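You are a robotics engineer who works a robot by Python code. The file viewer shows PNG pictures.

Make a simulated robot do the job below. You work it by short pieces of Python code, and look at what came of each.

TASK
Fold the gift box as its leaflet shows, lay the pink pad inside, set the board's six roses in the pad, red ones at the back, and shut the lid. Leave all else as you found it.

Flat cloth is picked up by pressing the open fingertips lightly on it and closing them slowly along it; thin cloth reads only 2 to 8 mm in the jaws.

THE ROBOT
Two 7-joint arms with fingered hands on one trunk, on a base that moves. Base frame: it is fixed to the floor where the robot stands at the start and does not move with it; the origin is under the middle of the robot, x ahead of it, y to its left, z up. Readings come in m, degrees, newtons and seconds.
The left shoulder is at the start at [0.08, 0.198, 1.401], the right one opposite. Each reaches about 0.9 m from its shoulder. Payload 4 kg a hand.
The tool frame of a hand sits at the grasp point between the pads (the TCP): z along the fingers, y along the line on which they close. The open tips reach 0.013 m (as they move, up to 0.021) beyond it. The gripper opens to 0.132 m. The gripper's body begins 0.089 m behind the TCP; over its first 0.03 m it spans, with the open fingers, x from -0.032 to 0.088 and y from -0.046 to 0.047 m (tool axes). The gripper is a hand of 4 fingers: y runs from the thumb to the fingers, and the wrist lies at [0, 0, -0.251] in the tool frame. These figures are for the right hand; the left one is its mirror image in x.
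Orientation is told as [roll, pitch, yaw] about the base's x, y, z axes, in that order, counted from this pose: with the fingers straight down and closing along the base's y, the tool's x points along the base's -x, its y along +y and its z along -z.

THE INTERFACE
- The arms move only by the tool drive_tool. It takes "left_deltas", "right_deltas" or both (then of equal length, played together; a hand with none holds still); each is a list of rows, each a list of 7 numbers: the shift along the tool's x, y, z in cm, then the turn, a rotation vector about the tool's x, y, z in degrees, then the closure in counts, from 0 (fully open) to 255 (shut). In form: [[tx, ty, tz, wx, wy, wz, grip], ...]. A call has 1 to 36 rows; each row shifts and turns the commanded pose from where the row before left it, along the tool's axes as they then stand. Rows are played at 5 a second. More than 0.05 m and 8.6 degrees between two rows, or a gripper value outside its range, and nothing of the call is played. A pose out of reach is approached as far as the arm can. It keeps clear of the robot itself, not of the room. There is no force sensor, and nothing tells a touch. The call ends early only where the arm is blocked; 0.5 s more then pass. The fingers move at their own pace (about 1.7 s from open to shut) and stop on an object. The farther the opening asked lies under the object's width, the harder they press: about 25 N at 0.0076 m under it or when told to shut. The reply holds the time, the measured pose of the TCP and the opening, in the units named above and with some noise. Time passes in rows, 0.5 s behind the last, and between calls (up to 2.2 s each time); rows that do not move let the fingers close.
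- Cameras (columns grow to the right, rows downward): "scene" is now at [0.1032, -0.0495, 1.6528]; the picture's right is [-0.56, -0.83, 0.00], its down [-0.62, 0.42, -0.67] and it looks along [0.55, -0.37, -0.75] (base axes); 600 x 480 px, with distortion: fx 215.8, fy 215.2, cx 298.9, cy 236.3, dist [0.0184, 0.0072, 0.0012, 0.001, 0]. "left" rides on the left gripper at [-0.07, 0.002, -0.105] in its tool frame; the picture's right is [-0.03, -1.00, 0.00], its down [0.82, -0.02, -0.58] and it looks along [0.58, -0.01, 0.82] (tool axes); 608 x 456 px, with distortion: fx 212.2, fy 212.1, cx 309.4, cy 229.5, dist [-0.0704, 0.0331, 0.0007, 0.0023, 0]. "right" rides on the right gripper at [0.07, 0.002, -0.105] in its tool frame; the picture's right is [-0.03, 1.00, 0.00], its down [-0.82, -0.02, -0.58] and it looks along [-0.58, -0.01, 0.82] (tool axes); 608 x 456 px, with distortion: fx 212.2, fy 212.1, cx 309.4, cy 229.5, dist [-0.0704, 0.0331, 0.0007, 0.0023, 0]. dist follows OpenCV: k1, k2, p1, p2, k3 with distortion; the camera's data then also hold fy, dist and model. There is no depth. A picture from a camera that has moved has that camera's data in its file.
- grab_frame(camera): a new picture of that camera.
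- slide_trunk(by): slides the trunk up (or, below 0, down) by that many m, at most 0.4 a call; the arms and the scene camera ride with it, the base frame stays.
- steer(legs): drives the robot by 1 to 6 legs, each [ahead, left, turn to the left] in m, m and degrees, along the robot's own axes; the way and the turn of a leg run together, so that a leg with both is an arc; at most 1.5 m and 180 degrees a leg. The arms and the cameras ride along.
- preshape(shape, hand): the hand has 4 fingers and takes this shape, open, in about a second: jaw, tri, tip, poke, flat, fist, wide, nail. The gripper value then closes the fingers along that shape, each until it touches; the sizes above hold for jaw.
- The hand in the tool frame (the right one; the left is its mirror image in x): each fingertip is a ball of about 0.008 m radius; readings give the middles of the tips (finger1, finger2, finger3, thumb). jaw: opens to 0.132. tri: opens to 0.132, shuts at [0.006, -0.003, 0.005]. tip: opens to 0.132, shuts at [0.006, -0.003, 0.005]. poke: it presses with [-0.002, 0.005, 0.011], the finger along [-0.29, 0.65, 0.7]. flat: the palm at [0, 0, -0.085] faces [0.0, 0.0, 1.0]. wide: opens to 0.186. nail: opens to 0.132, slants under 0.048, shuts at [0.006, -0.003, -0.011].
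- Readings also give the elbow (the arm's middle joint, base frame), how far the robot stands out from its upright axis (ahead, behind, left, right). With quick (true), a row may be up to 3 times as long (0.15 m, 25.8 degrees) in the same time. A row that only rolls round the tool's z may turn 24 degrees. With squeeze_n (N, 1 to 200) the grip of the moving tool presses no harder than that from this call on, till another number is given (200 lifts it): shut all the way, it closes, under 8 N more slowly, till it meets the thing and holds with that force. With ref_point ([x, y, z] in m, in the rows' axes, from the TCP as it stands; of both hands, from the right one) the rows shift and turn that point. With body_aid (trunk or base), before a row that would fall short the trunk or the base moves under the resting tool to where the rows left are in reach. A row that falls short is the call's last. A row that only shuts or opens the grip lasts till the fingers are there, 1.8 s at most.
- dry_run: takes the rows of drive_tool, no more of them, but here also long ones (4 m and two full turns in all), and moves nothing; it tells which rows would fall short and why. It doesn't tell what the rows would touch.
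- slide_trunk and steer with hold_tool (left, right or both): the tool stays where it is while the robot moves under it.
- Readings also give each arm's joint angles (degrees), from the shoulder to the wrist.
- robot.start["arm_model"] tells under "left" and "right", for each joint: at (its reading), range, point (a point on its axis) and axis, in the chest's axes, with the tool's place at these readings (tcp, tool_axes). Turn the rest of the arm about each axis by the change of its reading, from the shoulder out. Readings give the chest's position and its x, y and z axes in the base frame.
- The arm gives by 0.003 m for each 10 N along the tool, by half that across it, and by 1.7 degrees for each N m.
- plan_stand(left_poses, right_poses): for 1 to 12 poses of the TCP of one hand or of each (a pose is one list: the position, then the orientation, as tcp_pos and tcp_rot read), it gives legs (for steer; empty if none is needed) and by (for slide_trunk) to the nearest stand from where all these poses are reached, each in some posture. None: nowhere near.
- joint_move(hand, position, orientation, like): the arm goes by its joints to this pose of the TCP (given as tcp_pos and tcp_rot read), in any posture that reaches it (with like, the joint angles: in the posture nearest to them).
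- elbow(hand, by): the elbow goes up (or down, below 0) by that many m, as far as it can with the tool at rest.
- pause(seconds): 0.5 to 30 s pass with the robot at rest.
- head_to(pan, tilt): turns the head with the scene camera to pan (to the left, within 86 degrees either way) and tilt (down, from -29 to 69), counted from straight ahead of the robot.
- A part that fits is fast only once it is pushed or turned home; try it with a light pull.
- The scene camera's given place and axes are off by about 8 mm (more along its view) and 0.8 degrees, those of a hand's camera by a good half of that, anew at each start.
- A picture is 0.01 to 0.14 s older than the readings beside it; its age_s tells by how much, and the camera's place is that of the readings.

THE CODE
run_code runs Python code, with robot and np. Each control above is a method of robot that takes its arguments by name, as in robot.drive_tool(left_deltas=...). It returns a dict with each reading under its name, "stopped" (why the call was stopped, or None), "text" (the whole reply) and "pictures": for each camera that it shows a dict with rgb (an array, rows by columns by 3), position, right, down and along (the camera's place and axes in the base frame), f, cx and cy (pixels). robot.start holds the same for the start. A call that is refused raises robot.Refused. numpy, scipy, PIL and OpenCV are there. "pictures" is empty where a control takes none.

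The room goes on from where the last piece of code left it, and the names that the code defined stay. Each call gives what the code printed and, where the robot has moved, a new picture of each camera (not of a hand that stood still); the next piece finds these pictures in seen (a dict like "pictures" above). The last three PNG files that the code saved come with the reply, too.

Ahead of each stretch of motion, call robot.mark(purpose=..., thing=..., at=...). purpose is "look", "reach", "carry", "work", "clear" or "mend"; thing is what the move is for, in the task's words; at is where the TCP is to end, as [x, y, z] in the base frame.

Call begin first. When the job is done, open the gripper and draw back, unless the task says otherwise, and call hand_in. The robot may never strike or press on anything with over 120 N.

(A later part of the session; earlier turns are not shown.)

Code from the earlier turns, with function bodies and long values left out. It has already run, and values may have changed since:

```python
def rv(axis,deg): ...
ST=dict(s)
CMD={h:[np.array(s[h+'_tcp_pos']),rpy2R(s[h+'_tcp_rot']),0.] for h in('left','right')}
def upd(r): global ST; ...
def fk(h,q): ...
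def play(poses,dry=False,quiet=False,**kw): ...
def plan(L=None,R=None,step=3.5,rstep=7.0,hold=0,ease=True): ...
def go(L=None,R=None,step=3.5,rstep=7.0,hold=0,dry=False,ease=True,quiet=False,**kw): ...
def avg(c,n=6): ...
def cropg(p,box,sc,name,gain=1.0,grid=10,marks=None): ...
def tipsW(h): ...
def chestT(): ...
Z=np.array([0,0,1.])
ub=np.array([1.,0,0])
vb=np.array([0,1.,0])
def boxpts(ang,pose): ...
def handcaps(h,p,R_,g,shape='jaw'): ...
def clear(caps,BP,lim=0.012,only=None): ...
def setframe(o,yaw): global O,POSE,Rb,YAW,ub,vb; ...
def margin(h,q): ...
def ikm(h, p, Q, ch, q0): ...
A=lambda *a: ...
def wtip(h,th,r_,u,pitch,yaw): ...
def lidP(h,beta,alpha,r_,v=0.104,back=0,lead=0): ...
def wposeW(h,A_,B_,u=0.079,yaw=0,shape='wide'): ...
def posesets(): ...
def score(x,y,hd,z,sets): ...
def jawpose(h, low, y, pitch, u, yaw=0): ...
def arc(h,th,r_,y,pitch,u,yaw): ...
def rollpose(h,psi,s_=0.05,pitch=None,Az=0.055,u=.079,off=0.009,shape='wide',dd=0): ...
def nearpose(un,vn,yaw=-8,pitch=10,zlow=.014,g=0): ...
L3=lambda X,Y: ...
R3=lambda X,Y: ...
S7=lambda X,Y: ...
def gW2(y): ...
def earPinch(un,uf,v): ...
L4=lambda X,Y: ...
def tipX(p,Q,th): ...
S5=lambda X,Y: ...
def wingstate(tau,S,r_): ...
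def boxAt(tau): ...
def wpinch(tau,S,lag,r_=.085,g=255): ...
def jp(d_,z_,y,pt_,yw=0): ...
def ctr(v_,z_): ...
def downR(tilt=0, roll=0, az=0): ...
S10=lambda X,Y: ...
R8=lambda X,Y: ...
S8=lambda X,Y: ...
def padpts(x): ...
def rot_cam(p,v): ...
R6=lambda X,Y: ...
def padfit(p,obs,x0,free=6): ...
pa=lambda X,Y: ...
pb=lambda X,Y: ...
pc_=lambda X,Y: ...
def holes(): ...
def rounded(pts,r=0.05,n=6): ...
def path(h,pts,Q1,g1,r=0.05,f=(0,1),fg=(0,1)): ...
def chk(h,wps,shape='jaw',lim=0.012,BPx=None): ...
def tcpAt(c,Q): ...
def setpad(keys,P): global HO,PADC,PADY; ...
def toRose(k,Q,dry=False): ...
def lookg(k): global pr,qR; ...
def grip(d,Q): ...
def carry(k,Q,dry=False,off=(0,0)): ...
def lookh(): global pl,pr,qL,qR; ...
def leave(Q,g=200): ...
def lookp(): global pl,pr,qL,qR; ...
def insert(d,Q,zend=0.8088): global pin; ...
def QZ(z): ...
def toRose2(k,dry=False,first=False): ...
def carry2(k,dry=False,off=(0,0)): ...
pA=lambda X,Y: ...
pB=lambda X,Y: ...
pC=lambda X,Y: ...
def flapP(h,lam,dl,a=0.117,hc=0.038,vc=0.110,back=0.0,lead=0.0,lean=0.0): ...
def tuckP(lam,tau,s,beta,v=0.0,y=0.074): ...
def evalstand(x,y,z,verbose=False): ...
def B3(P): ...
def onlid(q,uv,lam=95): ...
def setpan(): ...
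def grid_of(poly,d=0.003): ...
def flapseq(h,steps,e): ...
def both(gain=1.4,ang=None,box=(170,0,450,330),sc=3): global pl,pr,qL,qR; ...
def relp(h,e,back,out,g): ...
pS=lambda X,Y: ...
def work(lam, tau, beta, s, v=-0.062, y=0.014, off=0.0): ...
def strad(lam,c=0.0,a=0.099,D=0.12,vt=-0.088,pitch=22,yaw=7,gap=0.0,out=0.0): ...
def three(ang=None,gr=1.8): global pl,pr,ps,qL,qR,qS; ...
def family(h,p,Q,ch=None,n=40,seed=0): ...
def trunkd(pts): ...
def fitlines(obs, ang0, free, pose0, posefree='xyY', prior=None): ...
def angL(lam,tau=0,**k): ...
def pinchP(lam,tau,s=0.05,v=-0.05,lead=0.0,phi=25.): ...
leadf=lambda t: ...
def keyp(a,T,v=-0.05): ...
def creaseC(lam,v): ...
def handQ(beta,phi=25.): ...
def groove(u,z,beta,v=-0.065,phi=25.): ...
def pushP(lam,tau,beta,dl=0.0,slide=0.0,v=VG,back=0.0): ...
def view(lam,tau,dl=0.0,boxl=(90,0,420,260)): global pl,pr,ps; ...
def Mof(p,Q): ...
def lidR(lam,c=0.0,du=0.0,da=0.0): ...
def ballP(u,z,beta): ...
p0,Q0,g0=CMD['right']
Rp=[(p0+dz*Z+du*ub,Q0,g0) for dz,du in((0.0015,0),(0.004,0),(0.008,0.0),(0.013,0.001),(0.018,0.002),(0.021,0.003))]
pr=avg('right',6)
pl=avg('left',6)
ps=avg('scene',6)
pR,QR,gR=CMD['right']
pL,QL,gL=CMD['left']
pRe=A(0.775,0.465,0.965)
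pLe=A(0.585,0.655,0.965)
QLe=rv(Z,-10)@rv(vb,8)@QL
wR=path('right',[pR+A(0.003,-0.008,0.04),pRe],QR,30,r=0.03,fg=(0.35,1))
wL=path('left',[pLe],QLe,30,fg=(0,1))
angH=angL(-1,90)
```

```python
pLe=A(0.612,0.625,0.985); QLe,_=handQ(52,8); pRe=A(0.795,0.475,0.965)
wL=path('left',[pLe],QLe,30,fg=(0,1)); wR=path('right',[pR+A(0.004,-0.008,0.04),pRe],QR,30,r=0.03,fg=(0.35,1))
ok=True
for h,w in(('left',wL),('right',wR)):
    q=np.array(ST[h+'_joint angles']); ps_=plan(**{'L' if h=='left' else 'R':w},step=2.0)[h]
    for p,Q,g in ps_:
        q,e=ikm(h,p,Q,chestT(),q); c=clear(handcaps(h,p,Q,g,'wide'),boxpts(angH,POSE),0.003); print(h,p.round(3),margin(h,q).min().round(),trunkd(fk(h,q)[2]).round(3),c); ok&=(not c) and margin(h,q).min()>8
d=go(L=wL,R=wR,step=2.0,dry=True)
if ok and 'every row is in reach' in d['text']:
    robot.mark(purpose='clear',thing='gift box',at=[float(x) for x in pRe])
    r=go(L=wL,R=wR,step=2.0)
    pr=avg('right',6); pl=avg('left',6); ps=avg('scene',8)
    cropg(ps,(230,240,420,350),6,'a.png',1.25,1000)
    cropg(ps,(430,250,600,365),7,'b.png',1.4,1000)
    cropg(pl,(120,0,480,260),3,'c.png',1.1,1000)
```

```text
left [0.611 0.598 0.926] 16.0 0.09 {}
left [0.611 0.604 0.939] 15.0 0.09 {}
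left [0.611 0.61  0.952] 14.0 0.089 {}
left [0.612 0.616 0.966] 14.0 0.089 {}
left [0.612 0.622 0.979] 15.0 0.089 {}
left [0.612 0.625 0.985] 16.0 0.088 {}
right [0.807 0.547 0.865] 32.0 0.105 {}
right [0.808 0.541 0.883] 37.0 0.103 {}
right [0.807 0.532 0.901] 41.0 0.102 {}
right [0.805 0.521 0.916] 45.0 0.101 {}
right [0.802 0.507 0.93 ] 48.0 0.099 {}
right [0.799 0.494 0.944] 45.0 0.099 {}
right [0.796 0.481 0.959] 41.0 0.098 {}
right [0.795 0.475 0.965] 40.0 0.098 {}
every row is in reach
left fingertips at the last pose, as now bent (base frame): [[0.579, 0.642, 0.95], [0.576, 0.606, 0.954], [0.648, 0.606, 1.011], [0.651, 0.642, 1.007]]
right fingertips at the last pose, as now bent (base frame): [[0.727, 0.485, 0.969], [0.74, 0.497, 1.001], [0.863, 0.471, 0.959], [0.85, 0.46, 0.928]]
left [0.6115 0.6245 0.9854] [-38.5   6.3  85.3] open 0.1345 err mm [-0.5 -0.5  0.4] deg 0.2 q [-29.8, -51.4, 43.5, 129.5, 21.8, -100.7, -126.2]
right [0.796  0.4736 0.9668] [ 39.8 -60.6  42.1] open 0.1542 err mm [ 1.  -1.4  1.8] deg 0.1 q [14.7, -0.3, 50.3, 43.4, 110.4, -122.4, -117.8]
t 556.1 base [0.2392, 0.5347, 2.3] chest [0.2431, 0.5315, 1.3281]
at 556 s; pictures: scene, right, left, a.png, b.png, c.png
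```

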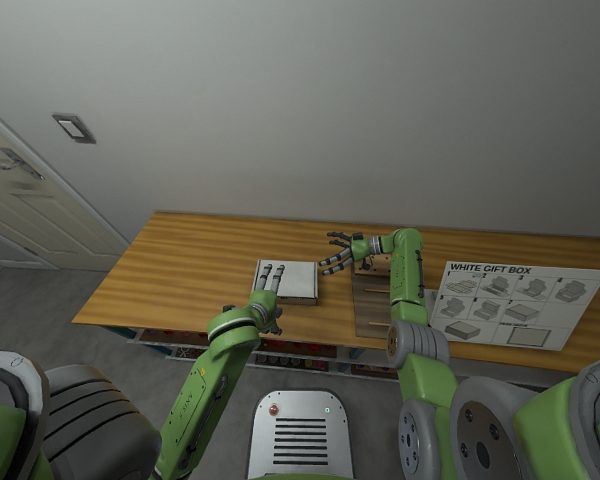

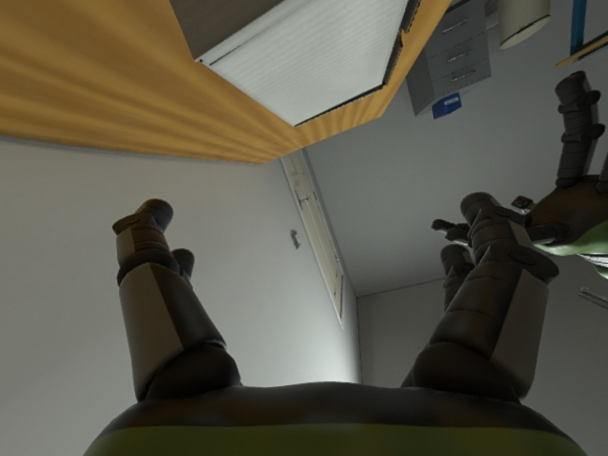

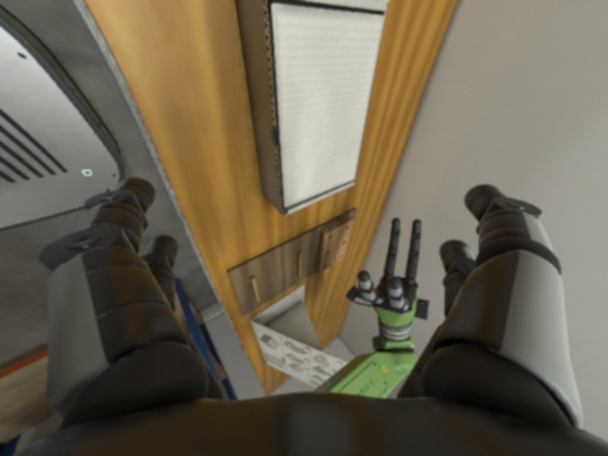

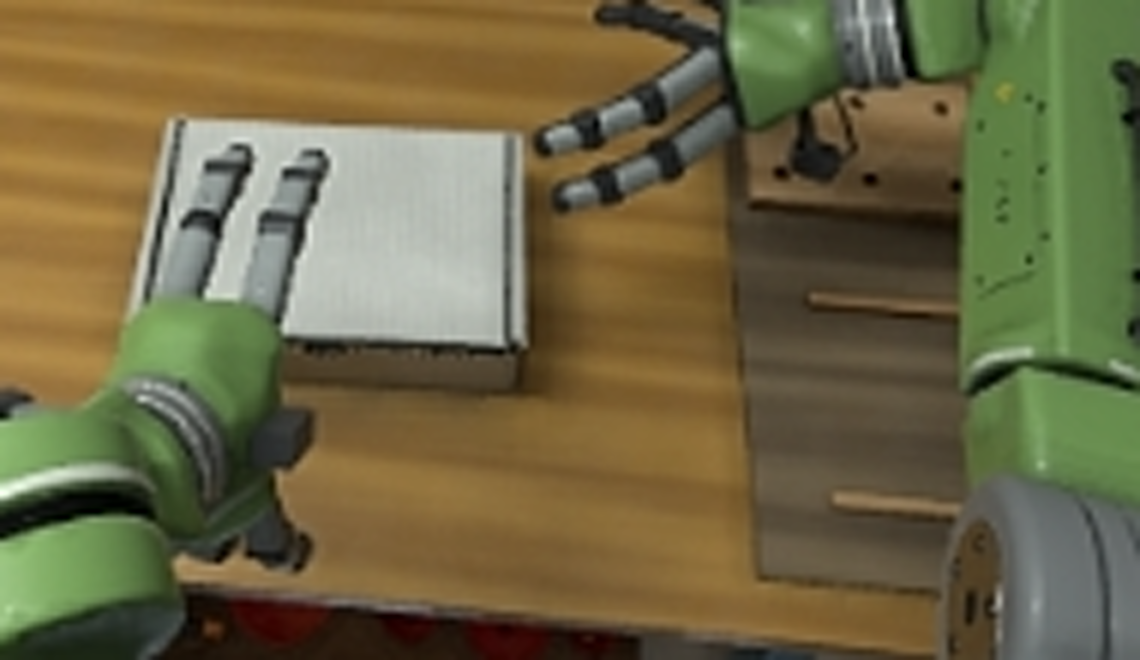

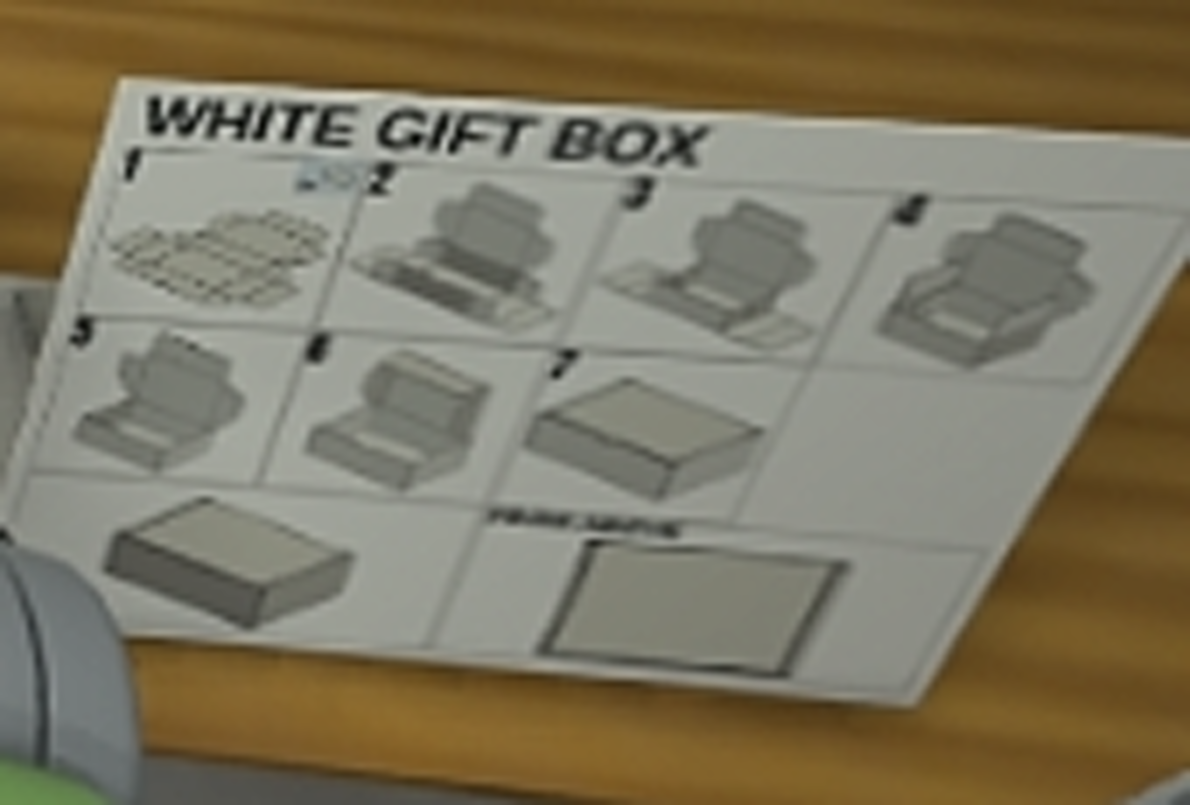

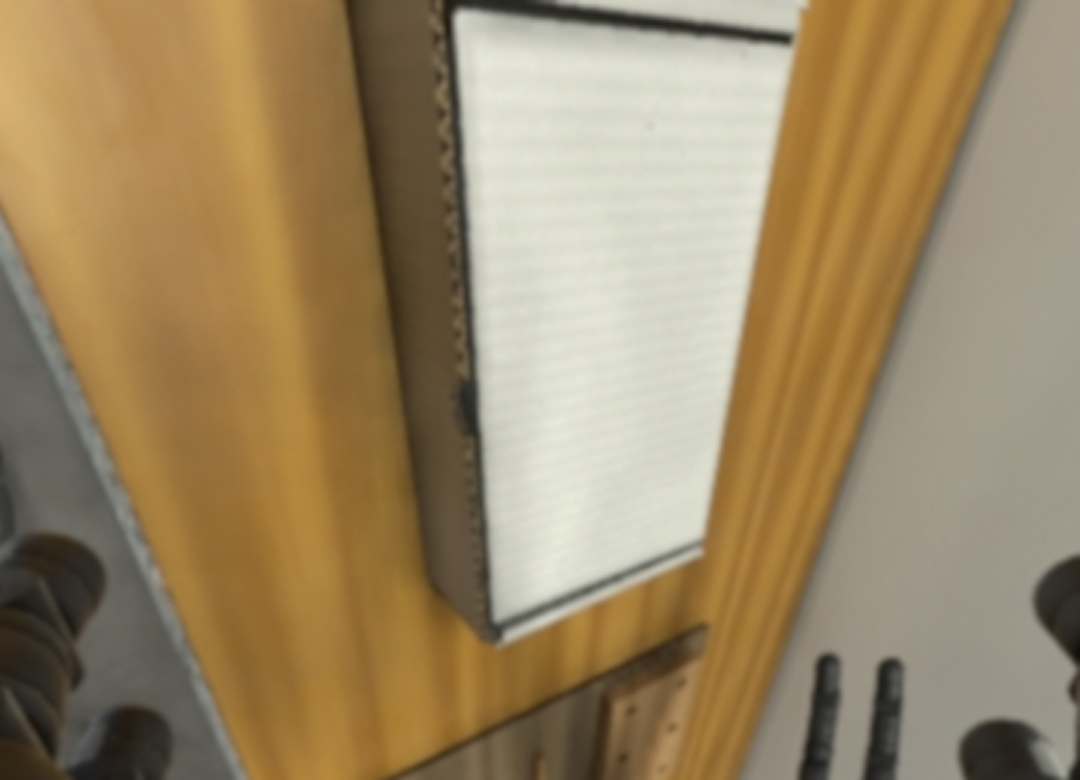

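```python
b4=pl['rgb'].astype(float)
r=upd(robot.pause(seconds=4))
pl=avg('left',6); af=pl['rgb'].astype(float)
def edge(im,row,x0,x1):
    g=im[row-3:row+4,x0:x1].mean((0,2)); d=np.diff(g); i=d.argmax(); w=np.clip(d[max(i-2,0):i+3],0,None); return x0+max(i-2,0)+(w*np.arange(len(w))).sum()/w.sum()
print([(round(edge(b4,y,260,295),2),round(edge(af,y,260,295),2)) for y in(30,70,110,170)])
cropg(pl,(200,0,420,230),4,'a.png',1.1,1000)
```

```text
[(np.float64(272.17), np.float64(272.09)), (np.float64(274.93), np.float64(274.91)), (np.float64(277.27), np.float64(277.28)), (np.float64(281.25), np.float64(281.25))]
at 560 s; pictures: scene, left, a.png
```

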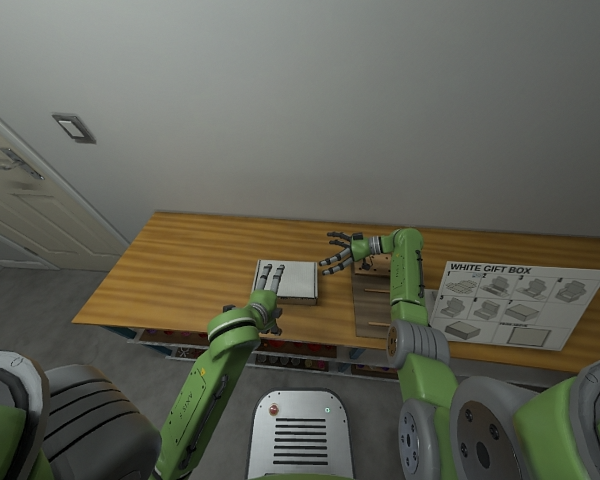

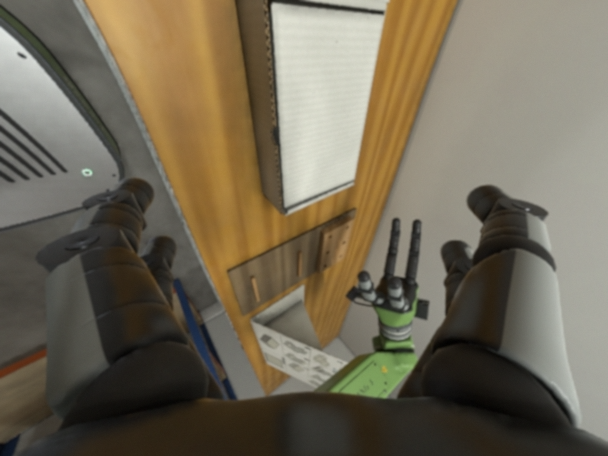

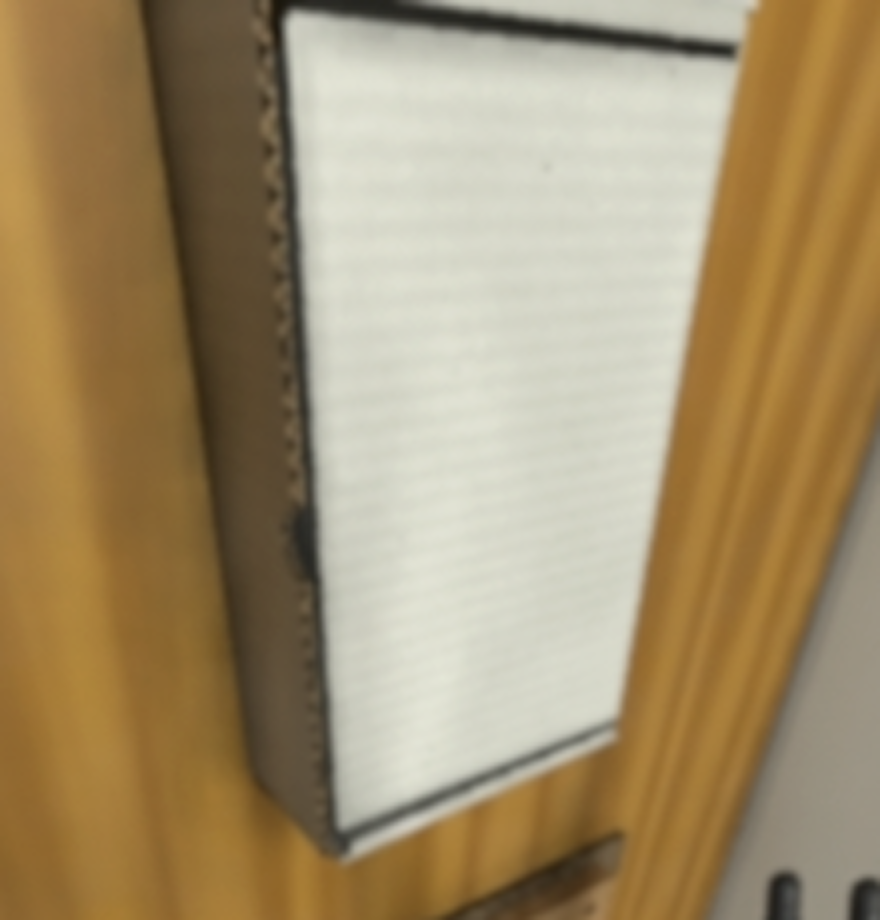

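Request:
hand_in()

```text
Handed in.
```

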